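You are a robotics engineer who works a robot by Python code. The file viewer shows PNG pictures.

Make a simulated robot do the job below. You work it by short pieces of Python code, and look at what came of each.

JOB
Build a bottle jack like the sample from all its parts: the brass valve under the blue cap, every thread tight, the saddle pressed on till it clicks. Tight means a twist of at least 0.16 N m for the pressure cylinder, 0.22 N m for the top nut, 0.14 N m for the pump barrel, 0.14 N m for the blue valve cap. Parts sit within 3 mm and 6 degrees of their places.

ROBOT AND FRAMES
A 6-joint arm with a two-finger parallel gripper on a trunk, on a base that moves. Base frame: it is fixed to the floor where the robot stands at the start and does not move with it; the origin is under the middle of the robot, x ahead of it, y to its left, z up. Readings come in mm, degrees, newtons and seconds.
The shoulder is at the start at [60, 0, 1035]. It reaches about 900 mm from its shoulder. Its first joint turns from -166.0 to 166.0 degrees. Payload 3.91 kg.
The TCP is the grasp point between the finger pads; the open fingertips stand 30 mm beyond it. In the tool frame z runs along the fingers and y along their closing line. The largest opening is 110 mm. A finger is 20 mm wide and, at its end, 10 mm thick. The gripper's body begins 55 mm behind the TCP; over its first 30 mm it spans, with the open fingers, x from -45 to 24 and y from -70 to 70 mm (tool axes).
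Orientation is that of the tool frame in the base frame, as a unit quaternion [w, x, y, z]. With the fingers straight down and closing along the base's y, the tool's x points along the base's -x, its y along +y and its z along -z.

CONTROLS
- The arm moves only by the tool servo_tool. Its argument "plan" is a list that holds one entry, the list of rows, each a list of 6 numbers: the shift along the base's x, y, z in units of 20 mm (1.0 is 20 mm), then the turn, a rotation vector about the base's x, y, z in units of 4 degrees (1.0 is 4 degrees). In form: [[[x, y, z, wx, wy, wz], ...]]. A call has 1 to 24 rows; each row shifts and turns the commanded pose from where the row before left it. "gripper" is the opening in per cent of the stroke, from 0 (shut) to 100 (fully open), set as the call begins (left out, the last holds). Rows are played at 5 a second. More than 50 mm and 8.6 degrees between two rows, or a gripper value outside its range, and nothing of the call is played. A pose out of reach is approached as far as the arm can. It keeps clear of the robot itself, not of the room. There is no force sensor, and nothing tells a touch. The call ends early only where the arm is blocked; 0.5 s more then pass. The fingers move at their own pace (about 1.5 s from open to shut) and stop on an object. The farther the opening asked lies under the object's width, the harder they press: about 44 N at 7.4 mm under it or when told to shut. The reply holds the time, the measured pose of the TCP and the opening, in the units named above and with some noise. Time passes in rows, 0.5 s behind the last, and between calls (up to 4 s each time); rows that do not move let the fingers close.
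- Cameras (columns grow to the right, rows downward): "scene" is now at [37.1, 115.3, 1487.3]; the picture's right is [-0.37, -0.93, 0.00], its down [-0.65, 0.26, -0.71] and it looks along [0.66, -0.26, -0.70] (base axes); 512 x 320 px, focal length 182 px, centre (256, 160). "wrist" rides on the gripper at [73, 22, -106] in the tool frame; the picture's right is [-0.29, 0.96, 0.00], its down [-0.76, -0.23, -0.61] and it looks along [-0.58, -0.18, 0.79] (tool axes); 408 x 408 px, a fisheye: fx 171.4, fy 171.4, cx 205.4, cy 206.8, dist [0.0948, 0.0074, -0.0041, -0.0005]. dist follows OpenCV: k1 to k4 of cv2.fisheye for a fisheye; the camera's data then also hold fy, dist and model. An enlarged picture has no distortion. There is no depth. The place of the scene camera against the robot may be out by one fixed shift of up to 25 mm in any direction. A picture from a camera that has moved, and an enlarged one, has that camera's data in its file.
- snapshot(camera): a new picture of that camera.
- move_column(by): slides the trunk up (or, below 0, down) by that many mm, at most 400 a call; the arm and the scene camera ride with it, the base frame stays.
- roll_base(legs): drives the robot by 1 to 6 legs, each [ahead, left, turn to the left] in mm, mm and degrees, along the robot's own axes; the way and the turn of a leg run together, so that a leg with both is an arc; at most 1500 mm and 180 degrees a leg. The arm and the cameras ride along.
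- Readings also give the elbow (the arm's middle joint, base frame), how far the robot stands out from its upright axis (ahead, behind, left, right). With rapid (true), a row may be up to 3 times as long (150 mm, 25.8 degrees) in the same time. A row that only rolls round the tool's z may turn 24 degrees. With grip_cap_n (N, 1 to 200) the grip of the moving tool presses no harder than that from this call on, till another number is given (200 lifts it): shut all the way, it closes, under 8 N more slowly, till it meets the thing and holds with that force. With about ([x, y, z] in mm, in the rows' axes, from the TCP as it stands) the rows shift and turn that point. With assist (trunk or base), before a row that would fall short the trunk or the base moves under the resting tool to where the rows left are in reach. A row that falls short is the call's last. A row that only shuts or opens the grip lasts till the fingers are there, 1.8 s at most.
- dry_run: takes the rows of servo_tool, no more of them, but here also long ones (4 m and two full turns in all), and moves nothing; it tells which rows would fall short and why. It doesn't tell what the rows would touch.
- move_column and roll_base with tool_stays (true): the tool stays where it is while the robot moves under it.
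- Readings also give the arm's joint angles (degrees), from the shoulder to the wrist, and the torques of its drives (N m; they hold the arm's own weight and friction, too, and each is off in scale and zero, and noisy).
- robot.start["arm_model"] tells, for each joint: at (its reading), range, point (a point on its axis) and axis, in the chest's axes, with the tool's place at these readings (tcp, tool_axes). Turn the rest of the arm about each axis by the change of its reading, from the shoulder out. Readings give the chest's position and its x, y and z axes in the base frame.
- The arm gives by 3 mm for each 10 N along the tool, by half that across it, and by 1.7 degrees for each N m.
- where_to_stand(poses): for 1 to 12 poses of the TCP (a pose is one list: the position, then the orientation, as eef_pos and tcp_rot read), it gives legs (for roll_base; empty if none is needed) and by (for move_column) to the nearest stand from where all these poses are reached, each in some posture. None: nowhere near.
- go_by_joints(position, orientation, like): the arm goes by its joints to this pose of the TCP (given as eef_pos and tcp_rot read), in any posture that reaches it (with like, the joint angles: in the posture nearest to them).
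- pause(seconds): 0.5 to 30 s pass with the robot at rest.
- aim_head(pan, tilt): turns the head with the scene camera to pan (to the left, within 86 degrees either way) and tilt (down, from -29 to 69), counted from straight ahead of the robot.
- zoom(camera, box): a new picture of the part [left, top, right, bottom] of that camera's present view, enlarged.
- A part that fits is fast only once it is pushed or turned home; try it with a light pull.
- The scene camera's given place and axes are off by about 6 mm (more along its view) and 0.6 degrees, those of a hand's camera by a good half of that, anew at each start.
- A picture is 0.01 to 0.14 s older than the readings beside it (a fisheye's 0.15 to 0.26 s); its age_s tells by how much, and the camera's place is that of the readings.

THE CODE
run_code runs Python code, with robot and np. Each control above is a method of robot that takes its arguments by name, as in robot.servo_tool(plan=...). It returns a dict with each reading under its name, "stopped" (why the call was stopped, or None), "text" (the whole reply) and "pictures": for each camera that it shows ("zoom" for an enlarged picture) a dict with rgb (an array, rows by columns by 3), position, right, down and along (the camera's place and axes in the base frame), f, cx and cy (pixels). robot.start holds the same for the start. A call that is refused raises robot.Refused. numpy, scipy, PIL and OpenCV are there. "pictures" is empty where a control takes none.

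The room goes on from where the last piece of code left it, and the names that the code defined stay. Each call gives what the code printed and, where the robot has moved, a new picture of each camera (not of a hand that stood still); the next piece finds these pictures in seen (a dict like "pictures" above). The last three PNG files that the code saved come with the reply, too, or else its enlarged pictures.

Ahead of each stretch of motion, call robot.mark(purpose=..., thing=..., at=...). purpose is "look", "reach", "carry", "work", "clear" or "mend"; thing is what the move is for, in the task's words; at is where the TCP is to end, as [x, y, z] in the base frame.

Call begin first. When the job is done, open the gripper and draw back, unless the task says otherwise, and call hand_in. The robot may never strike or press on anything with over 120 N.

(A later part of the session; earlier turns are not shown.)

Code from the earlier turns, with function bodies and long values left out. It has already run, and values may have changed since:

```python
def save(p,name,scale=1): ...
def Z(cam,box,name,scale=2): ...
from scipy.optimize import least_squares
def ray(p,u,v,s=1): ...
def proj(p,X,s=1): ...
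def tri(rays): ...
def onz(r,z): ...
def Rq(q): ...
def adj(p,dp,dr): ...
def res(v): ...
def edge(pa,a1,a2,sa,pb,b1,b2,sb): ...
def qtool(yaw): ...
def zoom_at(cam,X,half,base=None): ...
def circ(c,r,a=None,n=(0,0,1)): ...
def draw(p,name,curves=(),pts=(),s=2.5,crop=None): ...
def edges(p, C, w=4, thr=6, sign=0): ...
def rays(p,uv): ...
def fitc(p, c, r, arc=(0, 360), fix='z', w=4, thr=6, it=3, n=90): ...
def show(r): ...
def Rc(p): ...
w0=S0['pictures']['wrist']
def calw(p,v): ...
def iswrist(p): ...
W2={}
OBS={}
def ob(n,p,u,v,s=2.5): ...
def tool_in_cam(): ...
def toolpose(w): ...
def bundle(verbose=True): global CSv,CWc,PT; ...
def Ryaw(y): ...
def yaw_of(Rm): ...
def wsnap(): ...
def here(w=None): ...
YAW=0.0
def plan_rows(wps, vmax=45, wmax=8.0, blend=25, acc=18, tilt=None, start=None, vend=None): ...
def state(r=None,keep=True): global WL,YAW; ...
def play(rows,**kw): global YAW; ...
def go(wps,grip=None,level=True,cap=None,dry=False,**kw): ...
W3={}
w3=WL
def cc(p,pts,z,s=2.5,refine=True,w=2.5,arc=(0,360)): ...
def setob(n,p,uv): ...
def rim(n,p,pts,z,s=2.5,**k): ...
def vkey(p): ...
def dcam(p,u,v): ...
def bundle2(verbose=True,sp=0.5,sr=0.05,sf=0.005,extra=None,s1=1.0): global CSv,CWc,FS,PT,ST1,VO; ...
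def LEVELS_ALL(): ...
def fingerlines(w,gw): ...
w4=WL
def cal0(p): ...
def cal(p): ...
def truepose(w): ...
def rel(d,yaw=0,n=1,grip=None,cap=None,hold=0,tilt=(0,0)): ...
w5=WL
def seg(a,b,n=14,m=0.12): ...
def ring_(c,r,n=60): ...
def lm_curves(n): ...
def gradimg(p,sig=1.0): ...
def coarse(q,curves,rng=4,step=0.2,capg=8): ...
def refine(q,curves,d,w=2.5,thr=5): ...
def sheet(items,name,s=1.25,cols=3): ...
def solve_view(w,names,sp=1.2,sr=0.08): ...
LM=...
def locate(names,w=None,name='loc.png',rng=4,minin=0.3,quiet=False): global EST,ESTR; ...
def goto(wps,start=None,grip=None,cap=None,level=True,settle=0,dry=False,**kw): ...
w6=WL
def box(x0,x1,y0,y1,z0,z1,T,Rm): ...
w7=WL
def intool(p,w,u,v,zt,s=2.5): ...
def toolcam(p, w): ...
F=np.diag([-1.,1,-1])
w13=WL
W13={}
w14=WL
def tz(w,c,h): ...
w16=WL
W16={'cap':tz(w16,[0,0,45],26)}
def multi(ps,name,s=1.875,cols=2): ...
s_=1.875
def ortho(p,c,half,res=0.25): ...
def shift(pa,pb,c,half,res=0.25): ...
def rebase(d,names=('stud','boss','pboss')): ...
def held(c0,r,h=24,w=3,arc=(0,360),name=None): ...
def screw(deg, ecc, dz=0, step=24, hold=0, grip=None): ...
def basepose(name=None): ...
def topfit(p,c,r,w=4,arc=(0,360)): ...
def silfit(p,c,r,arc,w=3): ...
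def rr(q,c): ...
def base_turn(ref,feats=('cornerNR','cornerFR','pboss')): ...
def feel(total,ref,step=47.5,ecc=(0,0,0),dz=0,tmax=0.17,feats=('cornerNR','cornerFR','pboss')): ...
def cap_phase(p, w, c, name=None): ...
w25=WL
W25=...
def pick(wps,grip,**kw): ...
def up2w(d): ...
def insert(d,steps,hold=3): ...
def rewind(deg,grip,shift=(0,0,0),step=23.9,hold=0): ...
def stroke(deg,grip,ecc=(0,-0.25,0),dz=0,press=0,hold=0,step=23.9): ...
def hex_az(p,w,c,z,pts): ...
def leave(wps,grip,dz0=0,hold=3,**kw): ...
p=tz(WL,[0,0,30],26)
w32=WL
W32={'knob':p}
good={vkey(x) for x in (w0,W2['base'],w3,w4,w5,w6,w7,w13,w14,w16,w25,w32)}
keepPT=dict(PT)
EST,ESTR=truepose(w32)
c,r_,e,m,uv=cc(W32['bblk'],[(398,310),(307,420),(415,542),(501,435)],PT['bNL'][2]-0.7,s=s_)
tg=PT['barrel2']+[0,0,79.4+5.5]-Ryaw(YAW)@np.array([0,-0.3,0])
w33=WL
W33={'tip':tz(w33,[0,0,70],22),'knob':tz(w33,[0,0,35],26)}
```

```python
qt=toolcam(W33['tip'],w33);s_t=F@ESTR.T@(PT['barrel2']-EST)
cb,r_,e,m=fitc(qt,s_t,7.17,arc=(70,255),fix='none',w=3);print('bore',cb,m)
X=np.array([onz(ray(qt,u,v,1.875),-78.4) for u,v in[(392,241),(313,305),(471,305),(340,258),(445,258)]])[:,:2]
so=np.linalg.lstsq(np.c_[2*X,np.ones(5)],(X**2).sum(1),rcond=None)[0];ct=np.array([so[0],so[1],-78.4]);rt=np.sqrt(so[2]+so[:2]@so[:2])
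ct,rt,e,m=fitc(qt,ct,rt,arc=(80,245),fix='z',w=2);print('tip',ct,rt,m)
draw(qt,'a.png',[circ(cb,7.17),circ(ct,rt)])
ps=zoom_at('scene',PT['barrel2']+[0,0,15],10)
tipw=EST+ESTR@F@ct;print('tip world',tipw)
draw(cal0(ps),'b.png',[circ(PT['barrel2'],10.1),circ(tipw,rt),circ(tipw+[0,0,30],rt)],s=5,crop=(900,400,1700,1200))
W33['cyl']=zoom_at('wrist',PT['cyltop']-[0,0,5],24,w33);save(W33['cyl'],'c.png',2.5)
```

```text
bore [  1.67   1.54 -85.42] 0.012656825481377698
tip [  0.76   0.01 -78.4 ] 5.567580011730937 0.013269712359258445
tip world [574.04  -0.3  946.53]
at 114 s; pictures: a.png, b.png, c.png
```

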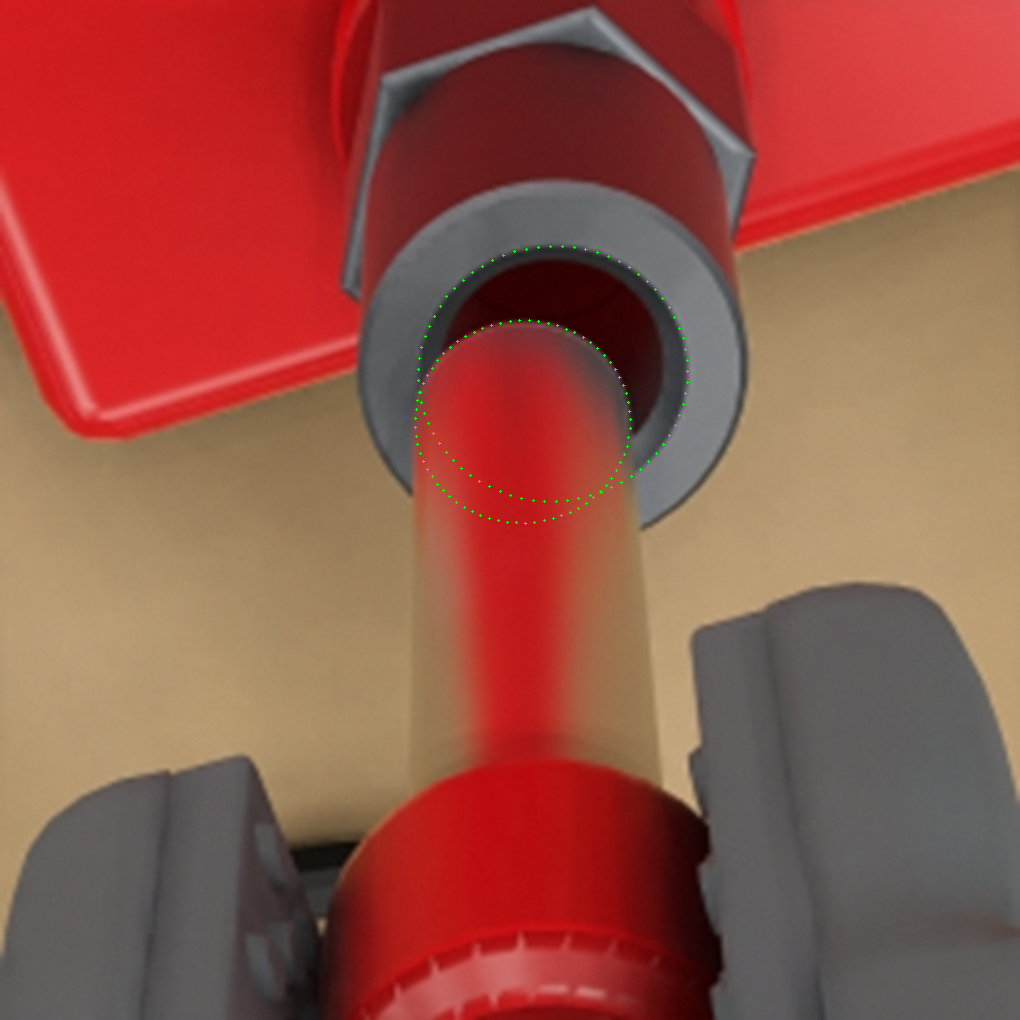

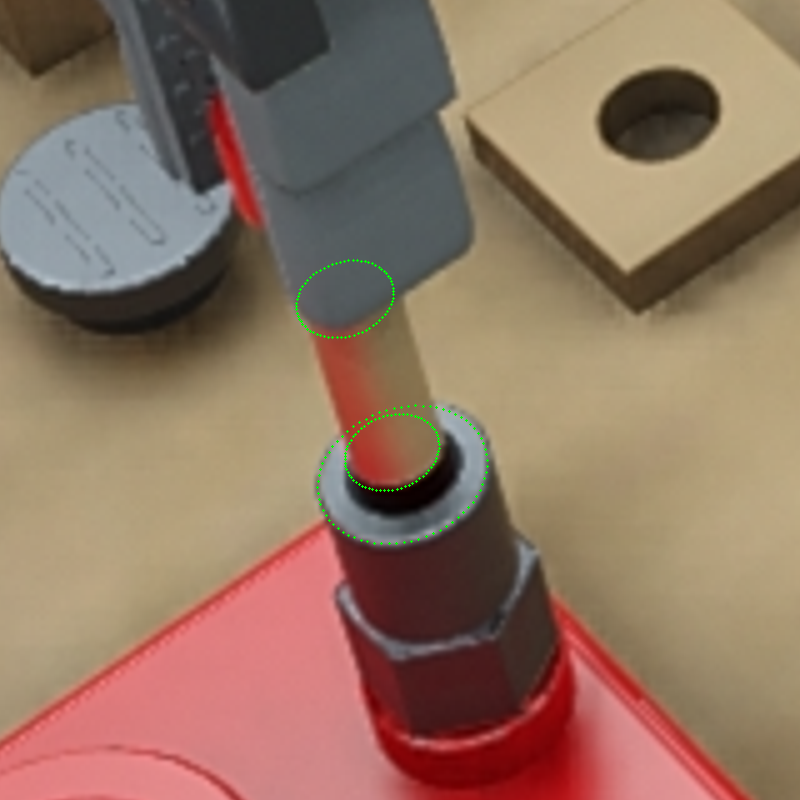

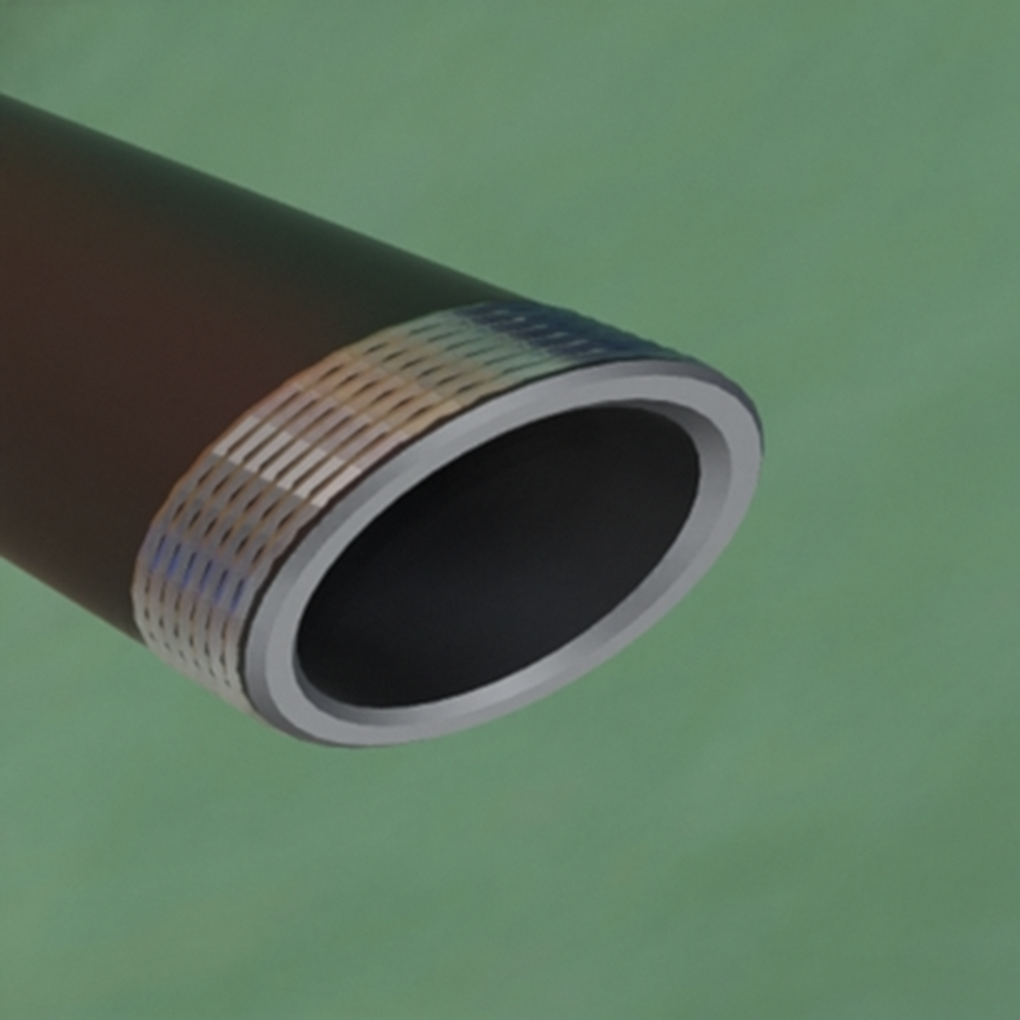

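```python
rim('cyltop',W33['cyl'],[(625,398),(294,660),(380,724),(728,460)],986.5,refine=False)
robot.mark(purpose='carry',thing='pump plunger',at=[576,-1,980])
r=insert(up2w([0.9,1.53,0]),[2,3,4,5],hold=0)
if r['joint torques'][1]<-10.3:
    r=insert([0,0,0],[7,9,8,5,2.5],hold=3)
    locate(['barrel2','boss','bhole','saddle','s cap'],name=None)
    p=tz(WL,[0,0,35],26);save(p,'a.png',2.5)
```

```text
cyltop [756.32  23.51 986.5 ] r 13.40 med 0.00 [504.45 568.97]
t 115.5 stop None eef [576.3, -0.8, 1010.5] w 17.0 q [-20.1, 26.0, 0.0, 87.0, 0.2, 67.2, 88.1] tq [1.33, -12.36, 0.03, -7.51, 0.04, -0.11, 0.04] chest z 1034.3
   TCP [ 576.08   -0.7  1009.21] yaw -68.02 tilt [0.12 0.23]
t 117.2 stop None eef [575.3, -1.3, 979.4] w 17.0 q [-20.2, 28.2, 0.0, 89.6, 0.0, 62.2, 88.2] tq [2.04, -12.14, 0.05, -6.41, -0.14, -0.17, 0.04] chest z 1035.3
   TCP [575.54  -1.61 979.67] yaw -67.89 tilt [-0.05 -0.03]
   barrel2 [-0.13  0.05] in 0.34; boss [-0.02 -0.16] in 0.62; bhole [0.18 0.05] in 1.00; saddle [-0.35  0.11] in 0.50; s cap [0.39 0.09] in 0.53
   view offset [ 0.39  1.56 -0.35 -0.01  0.01 -0.03] sd [0.26 0.27 0.31]
   TRUE TCP [575.88  -0.06 979.33] yaw -67.92 tilt [-0.06 -0.02]
at 117 s; pictures: scene, wrist, a.png
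```

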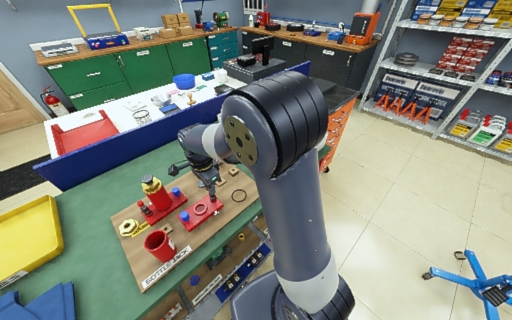

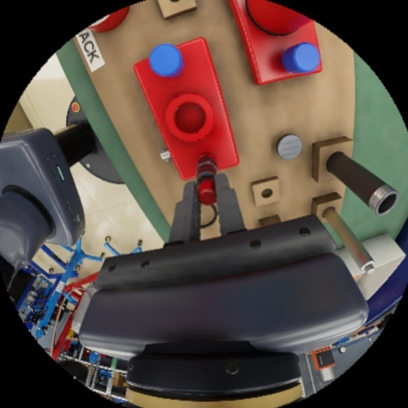

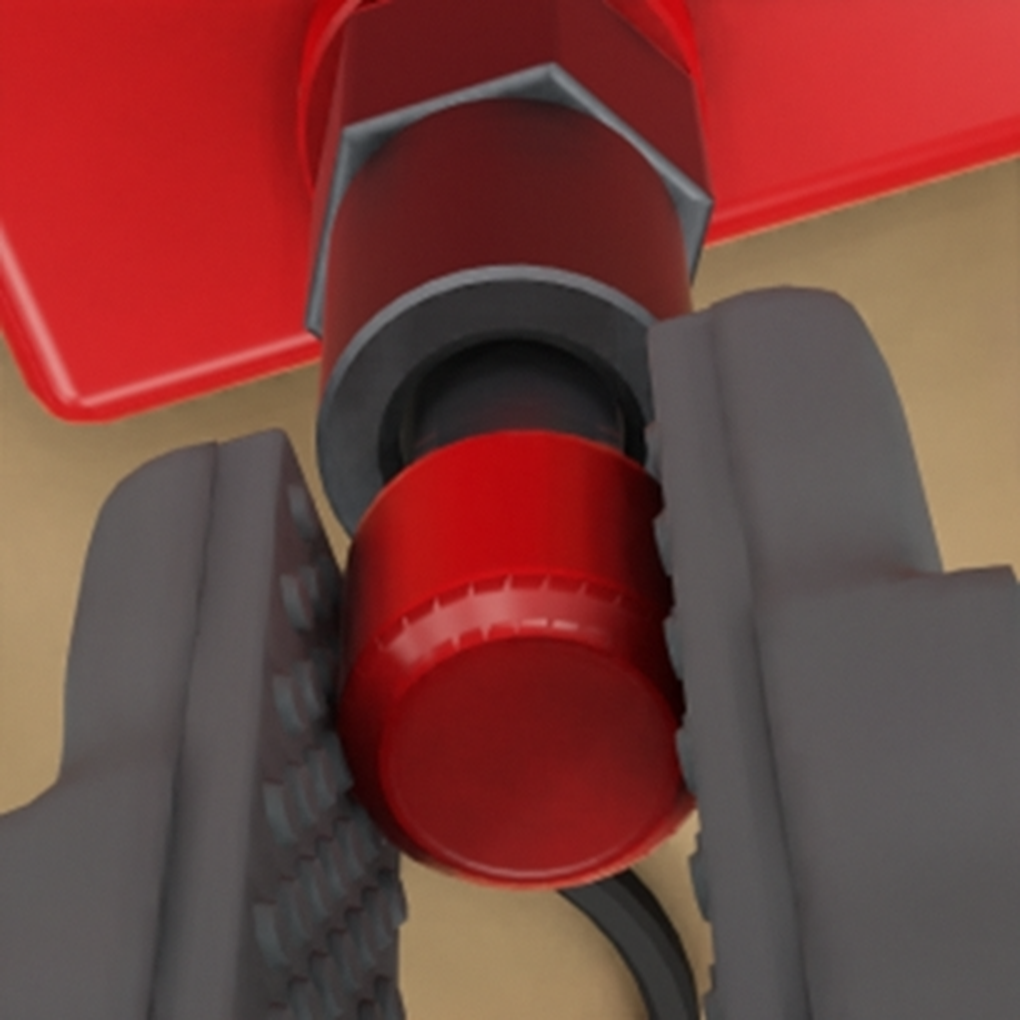

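```python
robot.mark(purpose='work',thing='pump plunger',at=[576,-1,978])
r=insert([0,0,0],[2.5],hold=3)
locate(['boss','bhole','saddle','s cap'],name=None)
p=tz(WL,[0,0,35],26);save(p,'a.png',2.5)
```

```text
t 118.1 stop None eef [575.4, -1.4, 979.3] w 17.0 q [-20.1, 28.4, 0.0, 89.5, 0.1, 62.2, 88.1] tq [2.62, -9.98, -0.08, -5.75, -0.38, -0.51, -0.01] chest z 1035.3
   TCP [575.64  -1.62 979.6 ] yaw -67.88 tilt [-0.01  0.03]
   boss [ 0.02 -0.16] in 0.74; bhole [0. 0.] in 1.00; saddle [-0.44  0.05] in 0.50; s cap [ 0.37 -0.06] in 0.55
   view offset [ 0.22  1.56 -0.46 -0.01 -0.03 -0.04] sd [0.31 0.29 0.36]
   TRUE TCP [575.87  -0.1  979.16] yaw -67.92 tilt [-0.02 -0.  ]
at 118 s; pictures: scene, wrist, a.png
```

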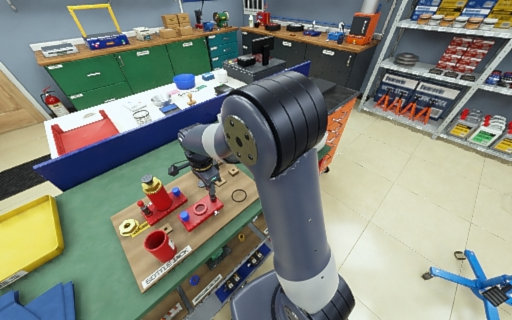

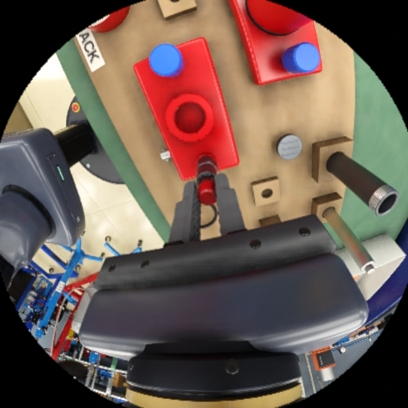

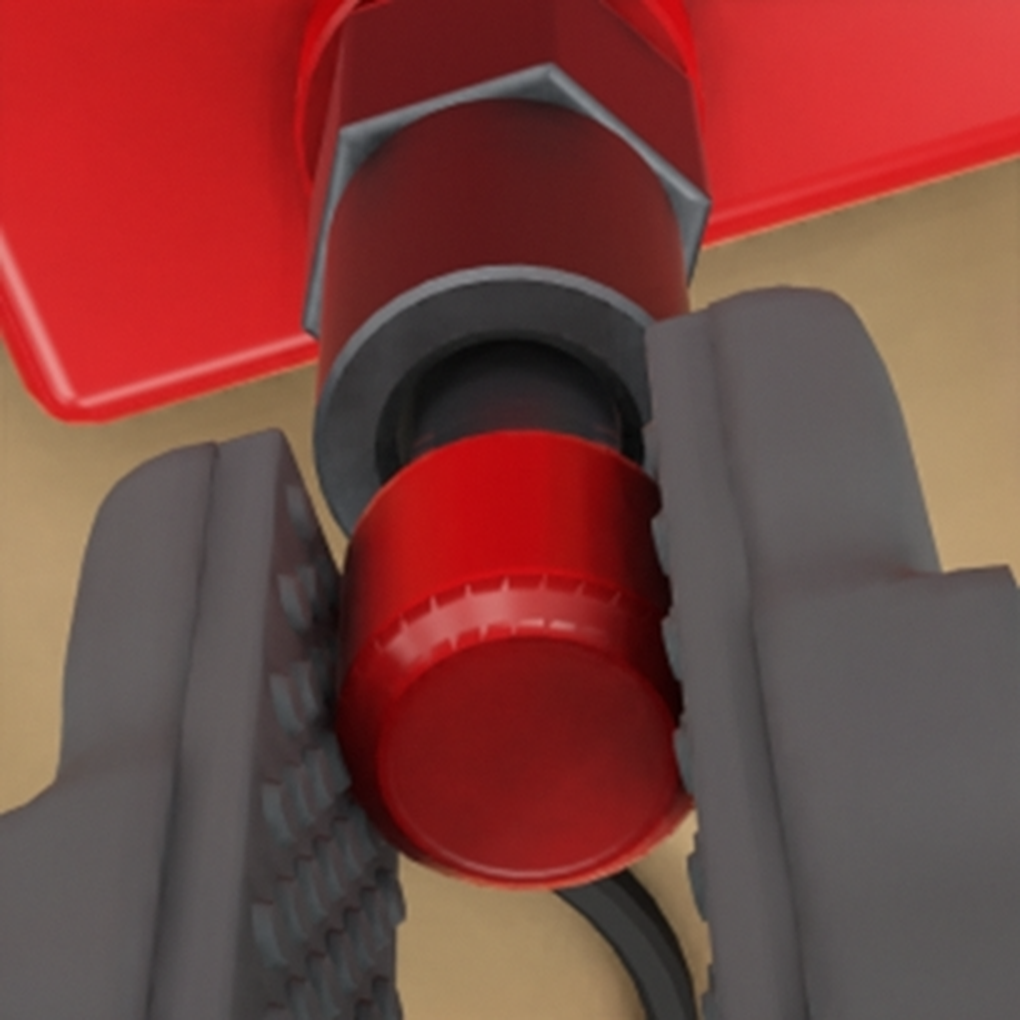

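```python
ZB=870.2
def ring_sil(q,c,ro,ri,zlo,zhi):
    # silhouette arcs of a ring with square section (outer near side: lower edge, far side: upper edge)
    az=np.degrees(np.arctan2(*(q['position']-c)[[1,0]]));near=np.radians(np.linspace(az-80,az+80,40));far=near+np.pi
    return [circ([*c[:2],zlo],ro,near),circ([*c[:2],zhi],ro,far),circ([*c[:2],zhi],ri,near),circ([*c[:2],zlo],ri,far)]
RP=[W25['ring'],W32['ring'],W13['ring'],W3['ring']]
v=np.array([571.5,-98,30,26,ZB+0.6,ZB+3.3])
for it in range(4):
    D=[]
    for p in RP:
        q=cal(p);cv_=ring_sil(q,np.array([v[0],v[1],ZB]),*v[2:])
        for k,C in enumerate(cv_):
            e,i=edges(q,C,8 if it==0 else 3,25)
            if len(i): D.append((k,q['position'],rays(q,e)))
    def f(v):
        r=[]
        for k,o,d in D:
            z=v[4] if k in(0,3) else v[5];X=o+d*((z-o[2])/d[:,2])[:,None];r.append(np.hypot(X[:,0]-v[0],X[:,1]-v[1])-(v[2] if k<2 else v[3]))
        return np.concatenate(r)
    s=least_squares(f,v,loss='cauchy',f_scale=0.2);v=s.x
print(v,np.median(np.abs(s.fun)));RG=v.copy()
sheet([(cal(p),ring_sil(cal(p),np.array([v[0],v[1],ZB]),*v[2:])) for p in RP],'a.png',s=1.875,cols=2)
q=cal(W16['boss']);print(cc(W16['boss'],[(385,92),(42,400),(200,150),(110,245)],889.5,s=s_,refine=False)[:2],cc(W16['boss'],[(385,122),(58,450),(305,672),(630,350)],901,s=s_,refine=False)[:2])
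```

```text
[ 572.97 -100.05   30.5    26.09  869.81  873.73] 0.11504853614093413
(array([551.53,  48.56, 889.5 ]), np.float64(27.882649615413456)) (array([553.99,  51.46, 901.  ]), np.float64(25.466209799903638))
at 118 s; pictures: a.png
```

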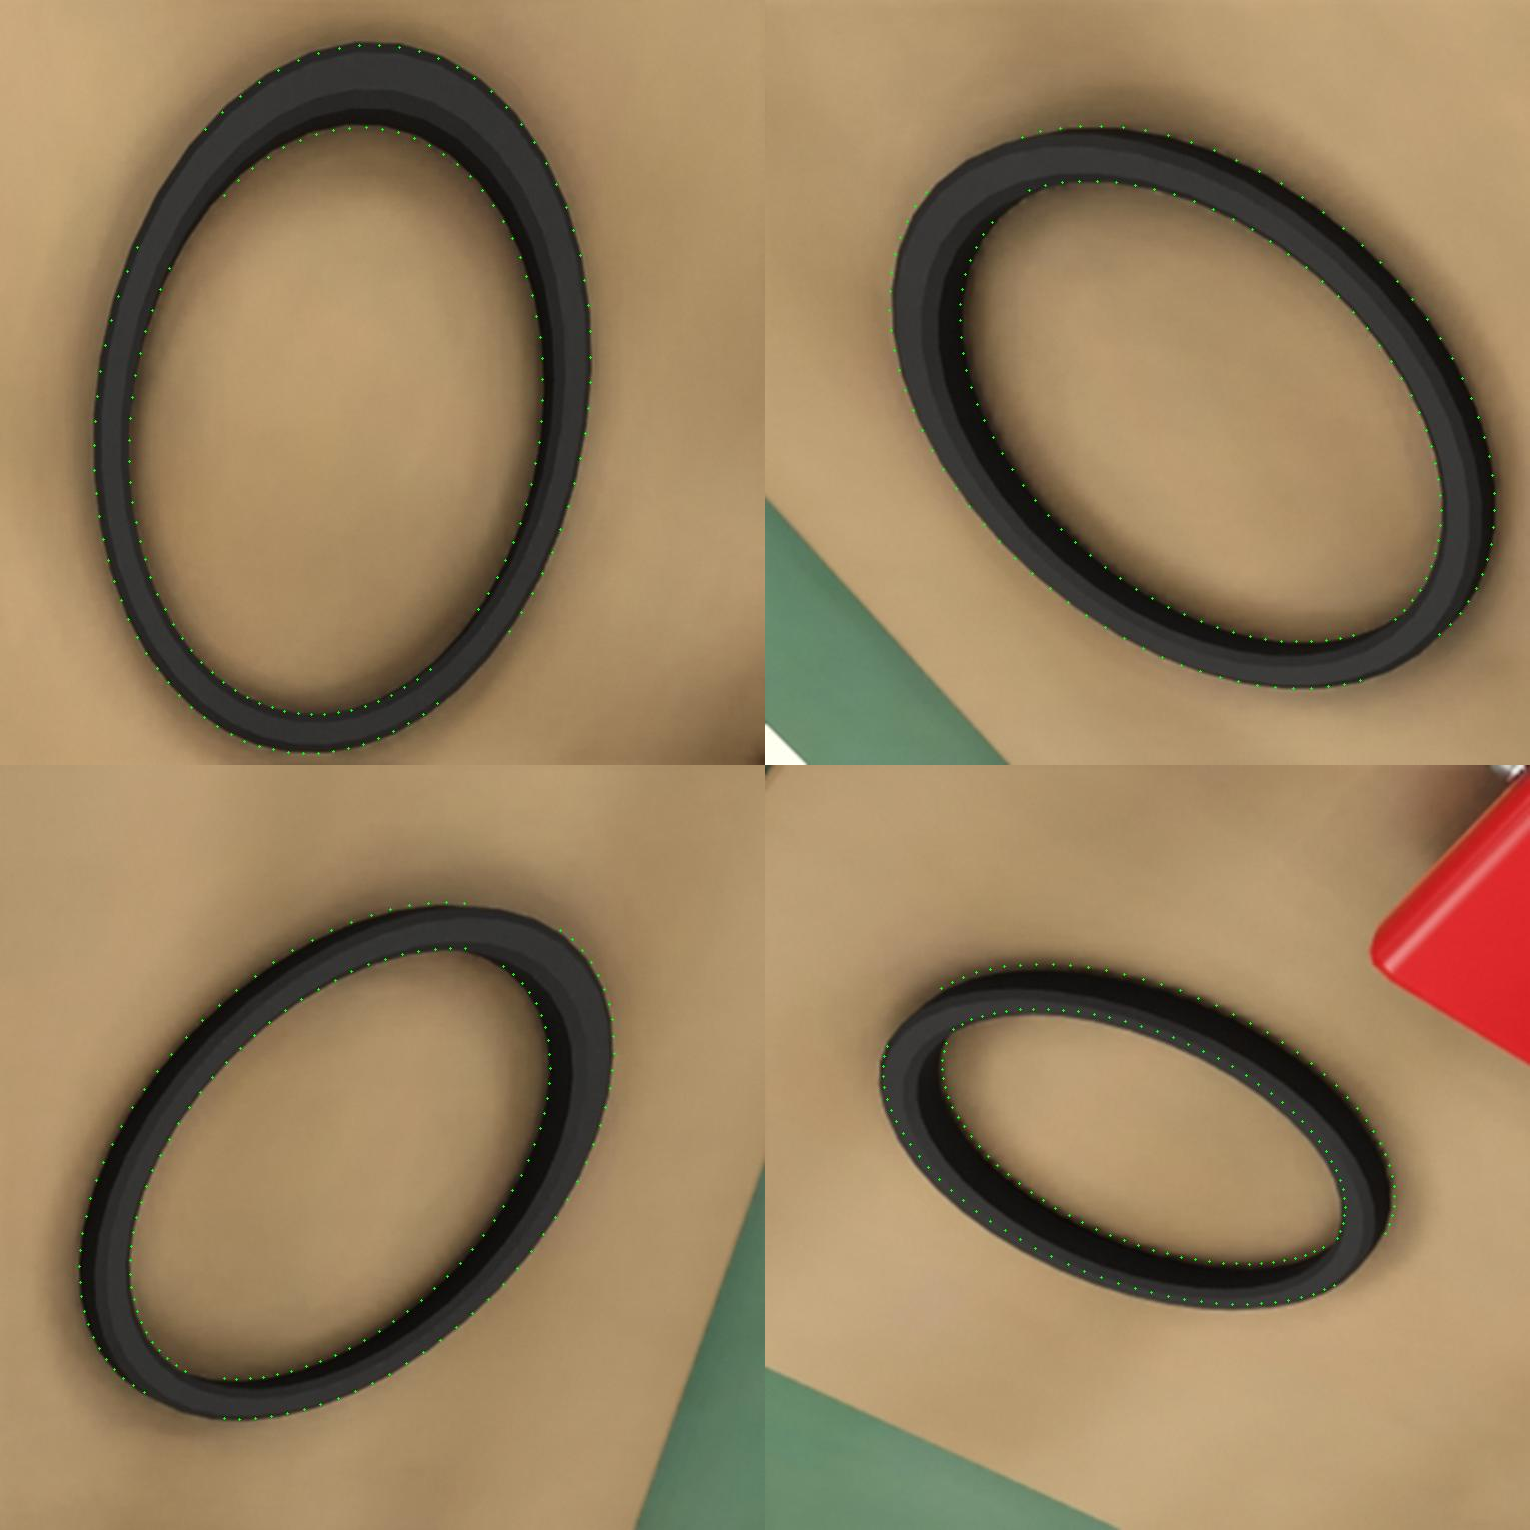

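```python
rc=np.array([RG[0],RG[1],ZB])
robot.mark(purpose='reach',thing='O-ring',at=[573,-100,904])
r=leave([(EST[0],EST[1],1012,YAW),(rc[0],rc[1]+15,1005,YAW),(rc[0],rc[1],960,YAW),(rc[0],rc[1],904.5,YAW)],74,dz0=-2.8,vmax=40,acc=14,vend=6,blend=[16,25,20])
w34=WL
PT['ring']=np.array([RG[0],RG[1],RG[5]]);OBS['ring']=[]
W34={'ring':zoom_at('wrist',rc,44,w34)}
locate(['bhole','saddle','boss'])
q=cal(W34['ring']);T,Rm=truepose(w34)
draw(q,'a.png',ring_sil(q,rc,*RG[2:])+[T+seg([-9.4,s*37.6,30],[9.4,s*37.6,30],10,0)@Rm.T for s in(-1,1)])
print('ring in tool',ESTR.T@(rc-EST))
```

```text
rows 14 aim [ 572.97 -100.05  904.5   -67.88]
t 121.9 stop None eef [574.1, -101.0, 906.5] w 74.2 q [-7.0, 33.1, 0.0, 98.4, 0.0, 48.8, 75.0] tq [1.66, -13.02, 0.04, -5.52, 0.12, 0.07, 0.01] chest z 1035.2
   TCP [ 574.49 -101.14  905.05] yaw -67.96 tilt [-0.06  0.28]
boss no view -6.3 is not a number from 0 to 408
   bhole [ 0.08 -0.05] in 1.00; saddle [-0.25  0.03] in 0.52
   view offset [ 0.07  1.84 -1.14  0.02  0.01 -0.01] sd [0.51 0.3  0.62]
   TRUE TCP [574.54 -99.26 903.88] yaw -67.96 tilt [-0.04  0.28]
ring in tool [-0.19 -1.59 33.68]
at 122 s; pictures: scene, wrist, loc.png, a.png
```

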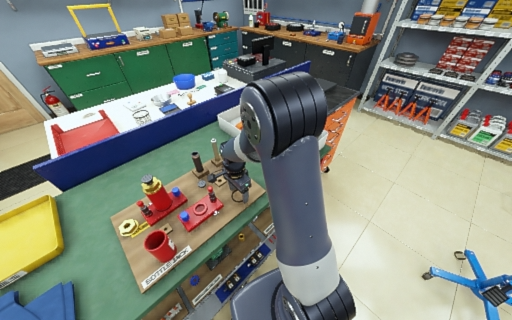

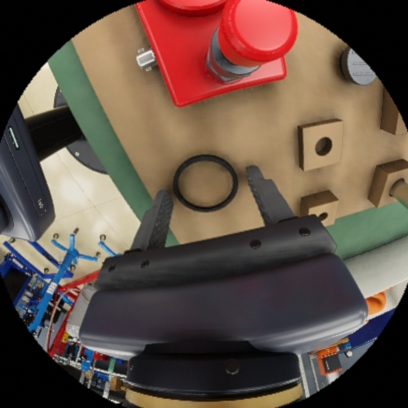

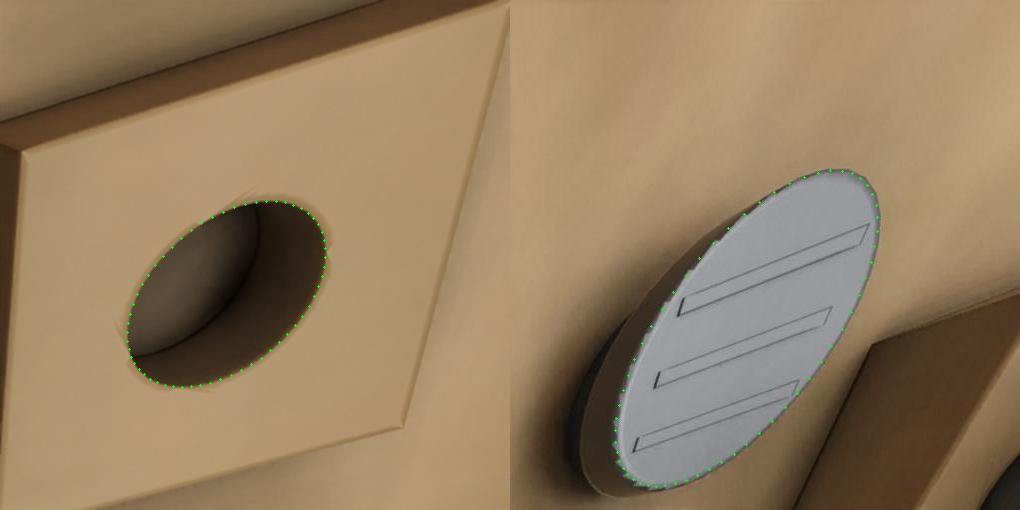

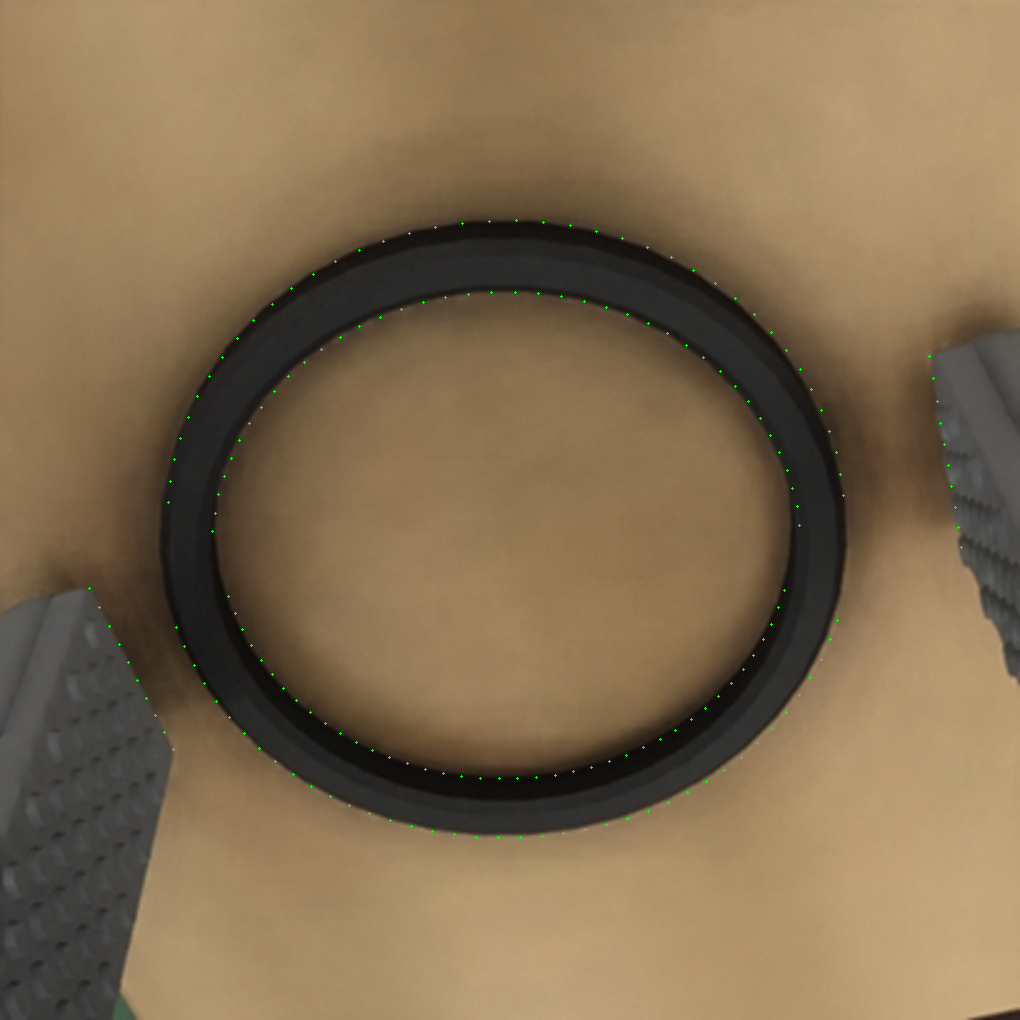

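```python
robot.mark(purpose='reach',thing='O-ring',at=[573,-100,900])
r=insert(up2w([0.2,-1.2,0]),[2.5,1.5],hold=0)
r=rel([0,0,0],grip=57.5,hold=1)
locate(['bhole','saddle'],name=None)
w35=WL;W35={'ring':tz(w35,[0,0,28],42)};save(W35['ring'],'a.png',2.5)
ps=zoom_at('scene',rc,10);draw(cal0(ps),'b.png',[],s=4,crop=(500,200,1600,1100))
```

```text
t 122.6 stop None eef [571.9, -101.5, 901.9] w 74.2 q [-6.8, 33.3, 0.0, 98.9, 0.0, 48.0, 74.8] tq [1.3, -12.54, -0.03, -5.15, 0.06, -0.05, 0.03] chest z 1035.2
   TCP [ 572.03 -101.08  900.91] yaw -67.99 tilt [-0.03  0.28]
t 123.6 stop None eef [571.9, -101.9, 901.7] w 60.2 q [-6.7, 33.3, 0.0, 99.0, -0.1, 47.9, 74.8] tq [1.62, -12.33, 0.07, -4.43, 0.11, 0.32, 0.04] chest z 1035.3
   TCP [ 572.08 -101.5   900.73] yaw -67.98 tilt [-0.04  0.26]
   bhole [0. 0.] in 1.00; saddle [-0.12  0.1 ] in 0.48
   view offset [ 0.66  0.24 -0.32  0.01 -0.   -0.01] sd [0.48 0.28 0.53]
   TRUE TCP [ 572.74 -101.25  900.4 ] yaw -67.99 tilt [-0.04  0.26]
at 124 s; pictures: scene, wrist, a.png, b.png
```

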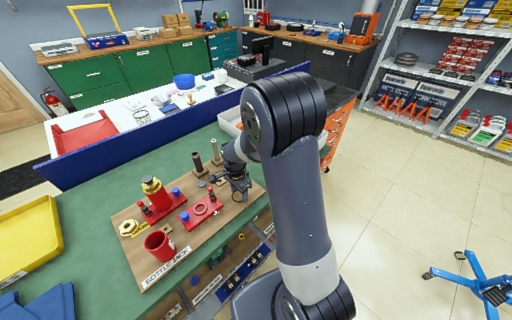

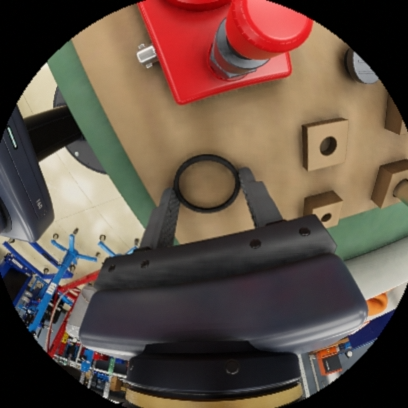

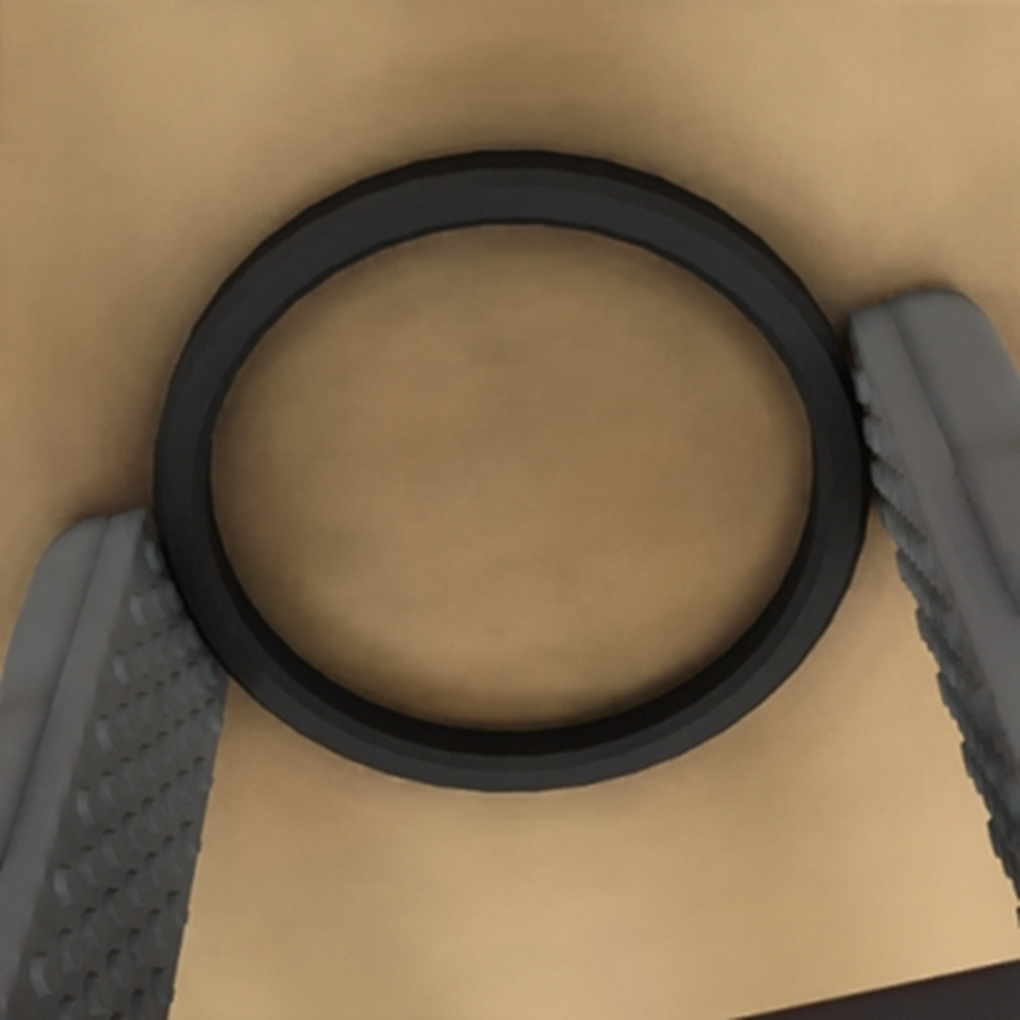

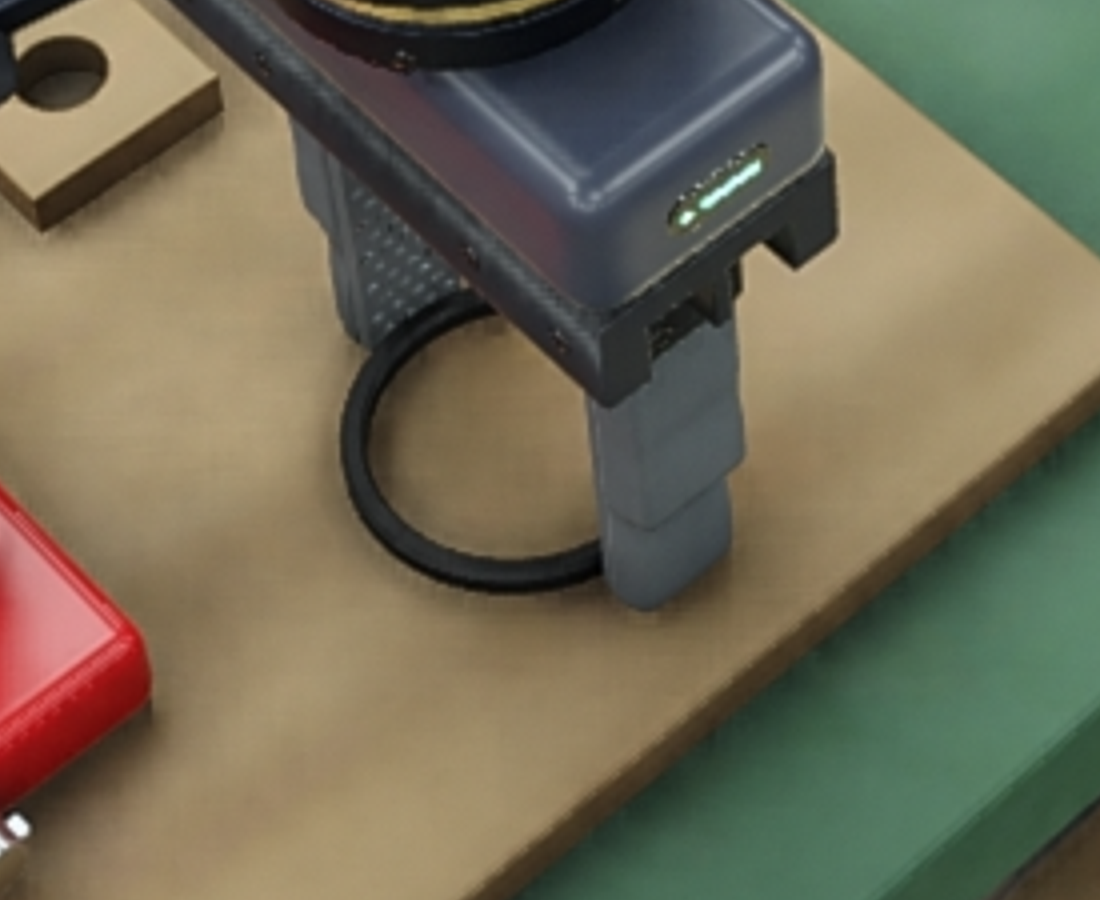

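```python
def ringfit(p,w,c0,rng=2.5):
    qt=toolcam(p,w);c0=np.array(c0,float);mk=lambda c:ring_sil(qt,c,RG[2],RG[3],c[2],c[2]+3.9)
    d,sc=coarse(qt,mk(c0),rng,0.15);d,m,fr,E=refine(qt,mk(c0),d,thr=15);print('   ring in hand',c0+d,'med %.2f in %.2f'%(m,fr));return c0+d,qt,mk(c0+d)
hr,qt,cv_=ringfit(W35['ring'],w35,[0,0,-30.6])
bs=PT['boss']+[-0.2,-0.1,0];tg=bs-up2w(hr*[1,1,0]);tg[2]=902.6+30.8+4.5
robot.mark(purpose='carry',thing='O-ring',at=[round(x) for x in tg])
r=goto([(EST[0],EST[1],930,YAW)],vmax=20,acc=8,vend=10,level=False)
p=tz(WL,[0,0,28],42);h2,qt,cv_=ringfit(p,WL,hr);draw(qt,'a.png',cv_)
if r['gripper_width']>59 and np.linalg.norm(h2-hr)<0.6:
    r=goto([(EST[0],EST[1],1008,YAW),(tg[0],tg[1],1008,YAW),(*tg,YAW)],start=[EST[0],EST[1],930],vmax=40,acc=14,vend=6,blend=[24,24],level=False,settle=3)
    w36=WL;W36={'ring':tz(w36,[0,0,32],42)};h3,qt,cv_=ringfit(W36['ring'],w36,hr);draw(qt,'a.png',cv_)
    locate(['boss','vhole','s cap','sleeve top','saddle']);print('boss in tool',F@ESTR.T@(bs-EST))
```

```text
ring in hand [ -1.1  -0.1 -30.6] med 0.22 in 0.91
rows 4 aim [ 572.74 -101.25  930.    -67.98]
t 124.8 stop None eef [572.6, -103.8, 932.1] w 60.2 q [-6.7, 29.8, 0.0, 97.8, -0.1, 52.6, 74.8] tq [1.71, -12.43, 0.03, -6.18, 0.12, 0.12, -0.02] chest z 1035.2
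   TCP [ 571.72 -103.74  930.72] yaw -67.98 tilt [-0.12  0.3 ]
   ring in hand [ -1.15  -0.14 -30.6 ] med 0.32 in 0.96
rows 15 aim [554.07  51.07 937.9  -67.98]
t 127.8 stop None eef [553.0, 50.1, 939.8] w 60.2 q [-27.6, 32.3, 0.0, 91.8, 0.0, 56.2, 95.6] tq [1.59, -13.61, -0.05, -6.15, 0.12, 0.04, 0.02] chest z 1035.2
   TCP [553.8   50.27 938.59] yaw -67.97 tilt [-0.17  0.27]
   ring in hand [ -1.17  -0.15 -30.6 ] med 0.39 in 0.91
   boss [0. 0.] in 0.47; vhole [0.13 0.1 ] in 1.00; s cap [-0.04  0.09] in 0.33; sleeve top [ 0.93 -0.6 ] in 0.15; saddle [-0.05 -0.01] in 0.35
   view offset [-0.06  0.58 -1.01  0.01 -0.    0.25] sd [0.23 0.24 0.19]
   TRUE TCP [554.09  50.91 937.57] yaw -67.72 tilt [-0.16  0.26]
boss in tool [ -1.28   0.12 -34.92]
at 128 s; pictures: scene, wrist, a.png, loc.png
```

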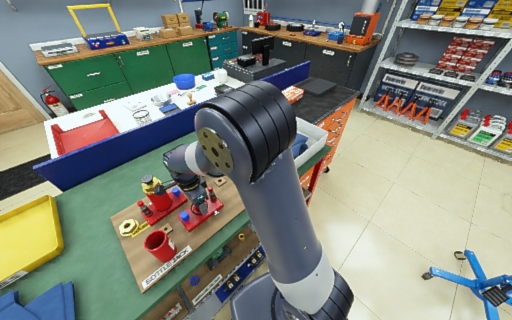

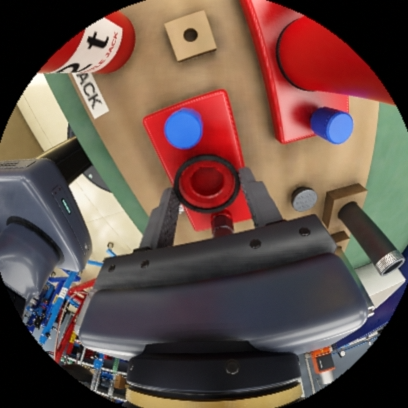

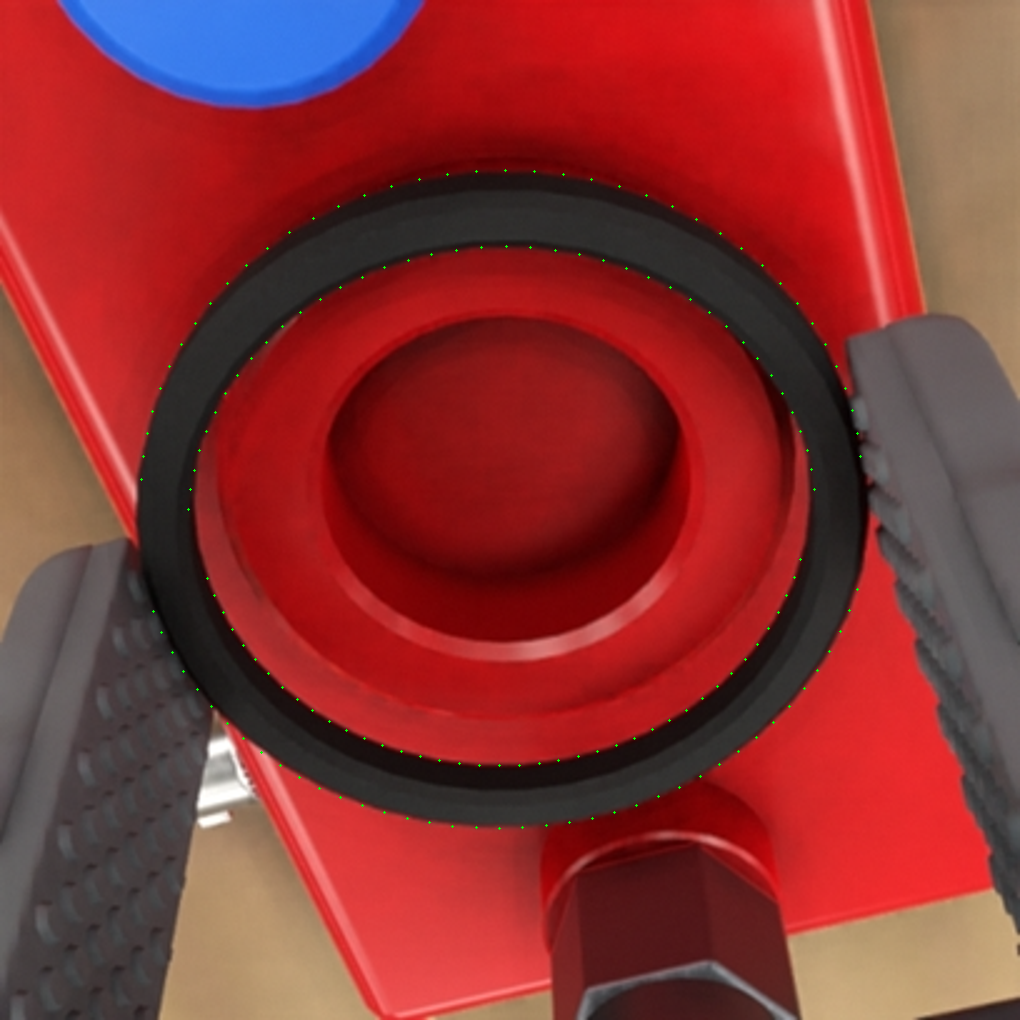

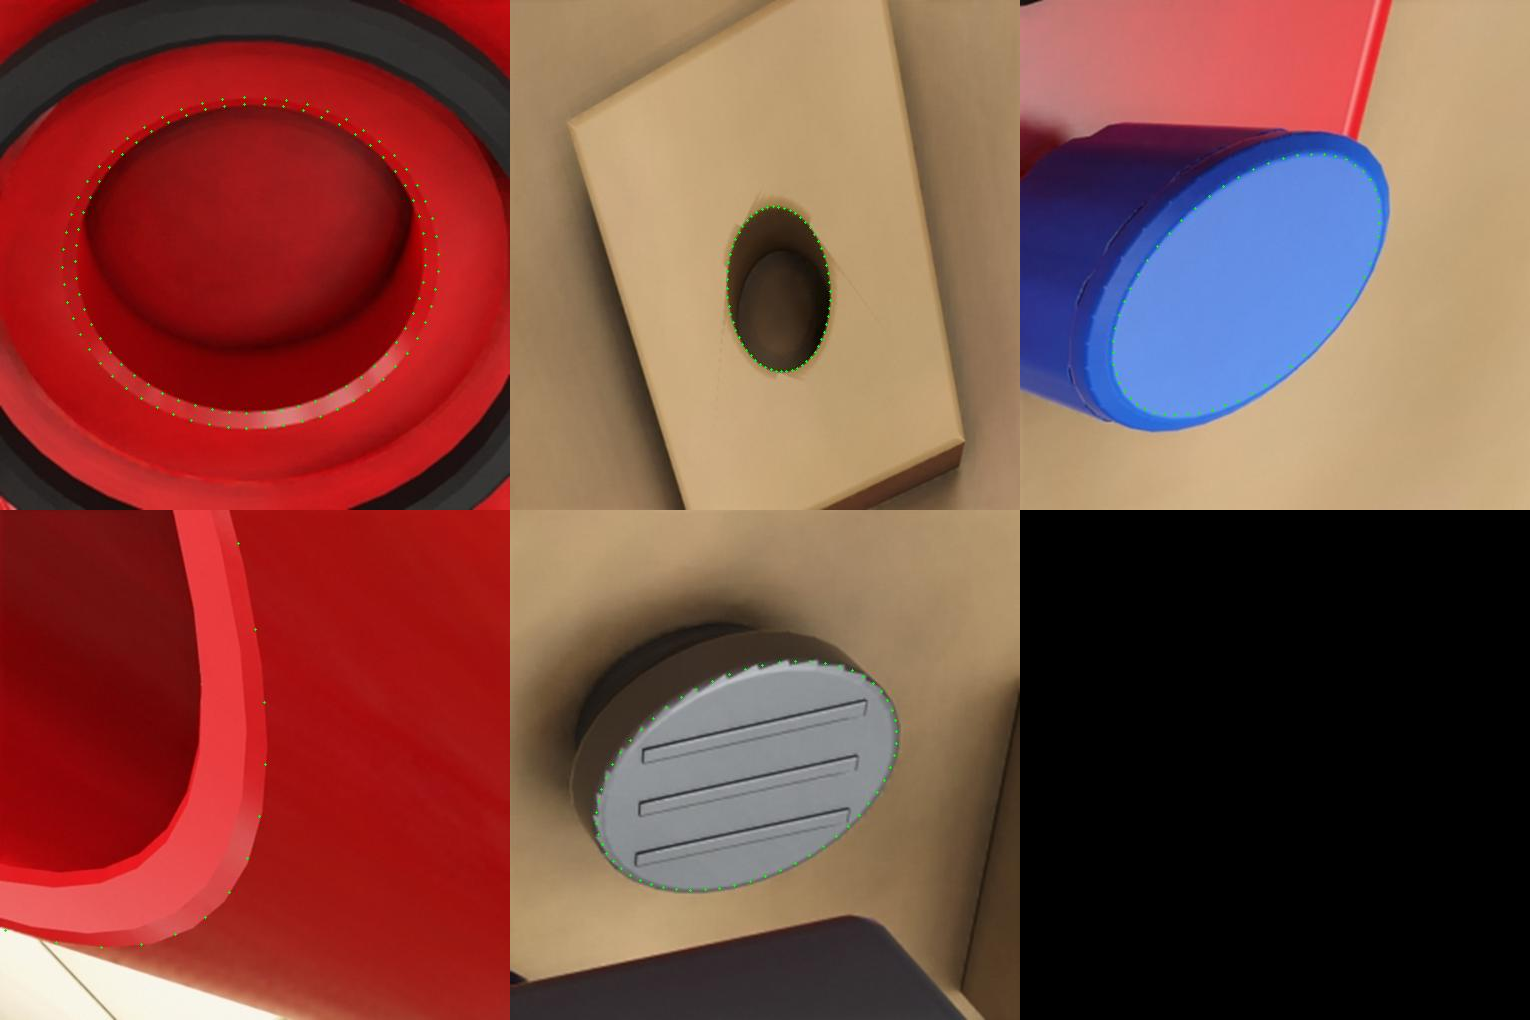

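```python
robot.mark(purpose='carry',thing='O-ring',at=[554,51,920])
r=insert(up2w([0,0.3,0]),[2.5,3.5,5,4.5,2.7],hold=3)
w37=WL;W37={'ring':tz(w37,[0,0,28],42)};h3,qt,cv_=ringfit(W37['ring'],w37,hr);draw(qt,'a.png',cv_)
locate(['boss','vhole','s cap','saddle'],name=None);print('boss in tool',F@ESTR.T@(bs-EST))
```

```text
t 129.5 stop None eef [553.6, 50.4, 922.1] w 60.2 q [-27.6, 34.2, 0.0, 92.6, 0.1, 53.4, 95.5] tq [1.65, -12.87, -0.14, -5.73, 0.1, -0.03, 0.03] chest z 1035.2
   TCP [554.03  49.89 921.02] yaw -67.86 tilt [-0.11  0.21]
   ring in hand [ -1.12  -0.18 -30.6 ] med 0.34 in 0.41
   boss [-0.07 -0.07] in 0.57; vhole [0.07 0.09] in 1.00; s cap [-0.02  0.09] in 0.35; saddle [-0.14 -0.1 ] in 0.28
   view offset [ 0.05  0.89 -1.06  0.01  0.01  0.12] sd [0.24 0.24 0.18]
   TRUE TCP [554.25  50.82 919.95] yaw -67.74 tilt [-0.1   0.22]
boss in tool [ -1.4  -0.1 -17.3]
at 130 s; pictures: scene, wrist, a.png
```

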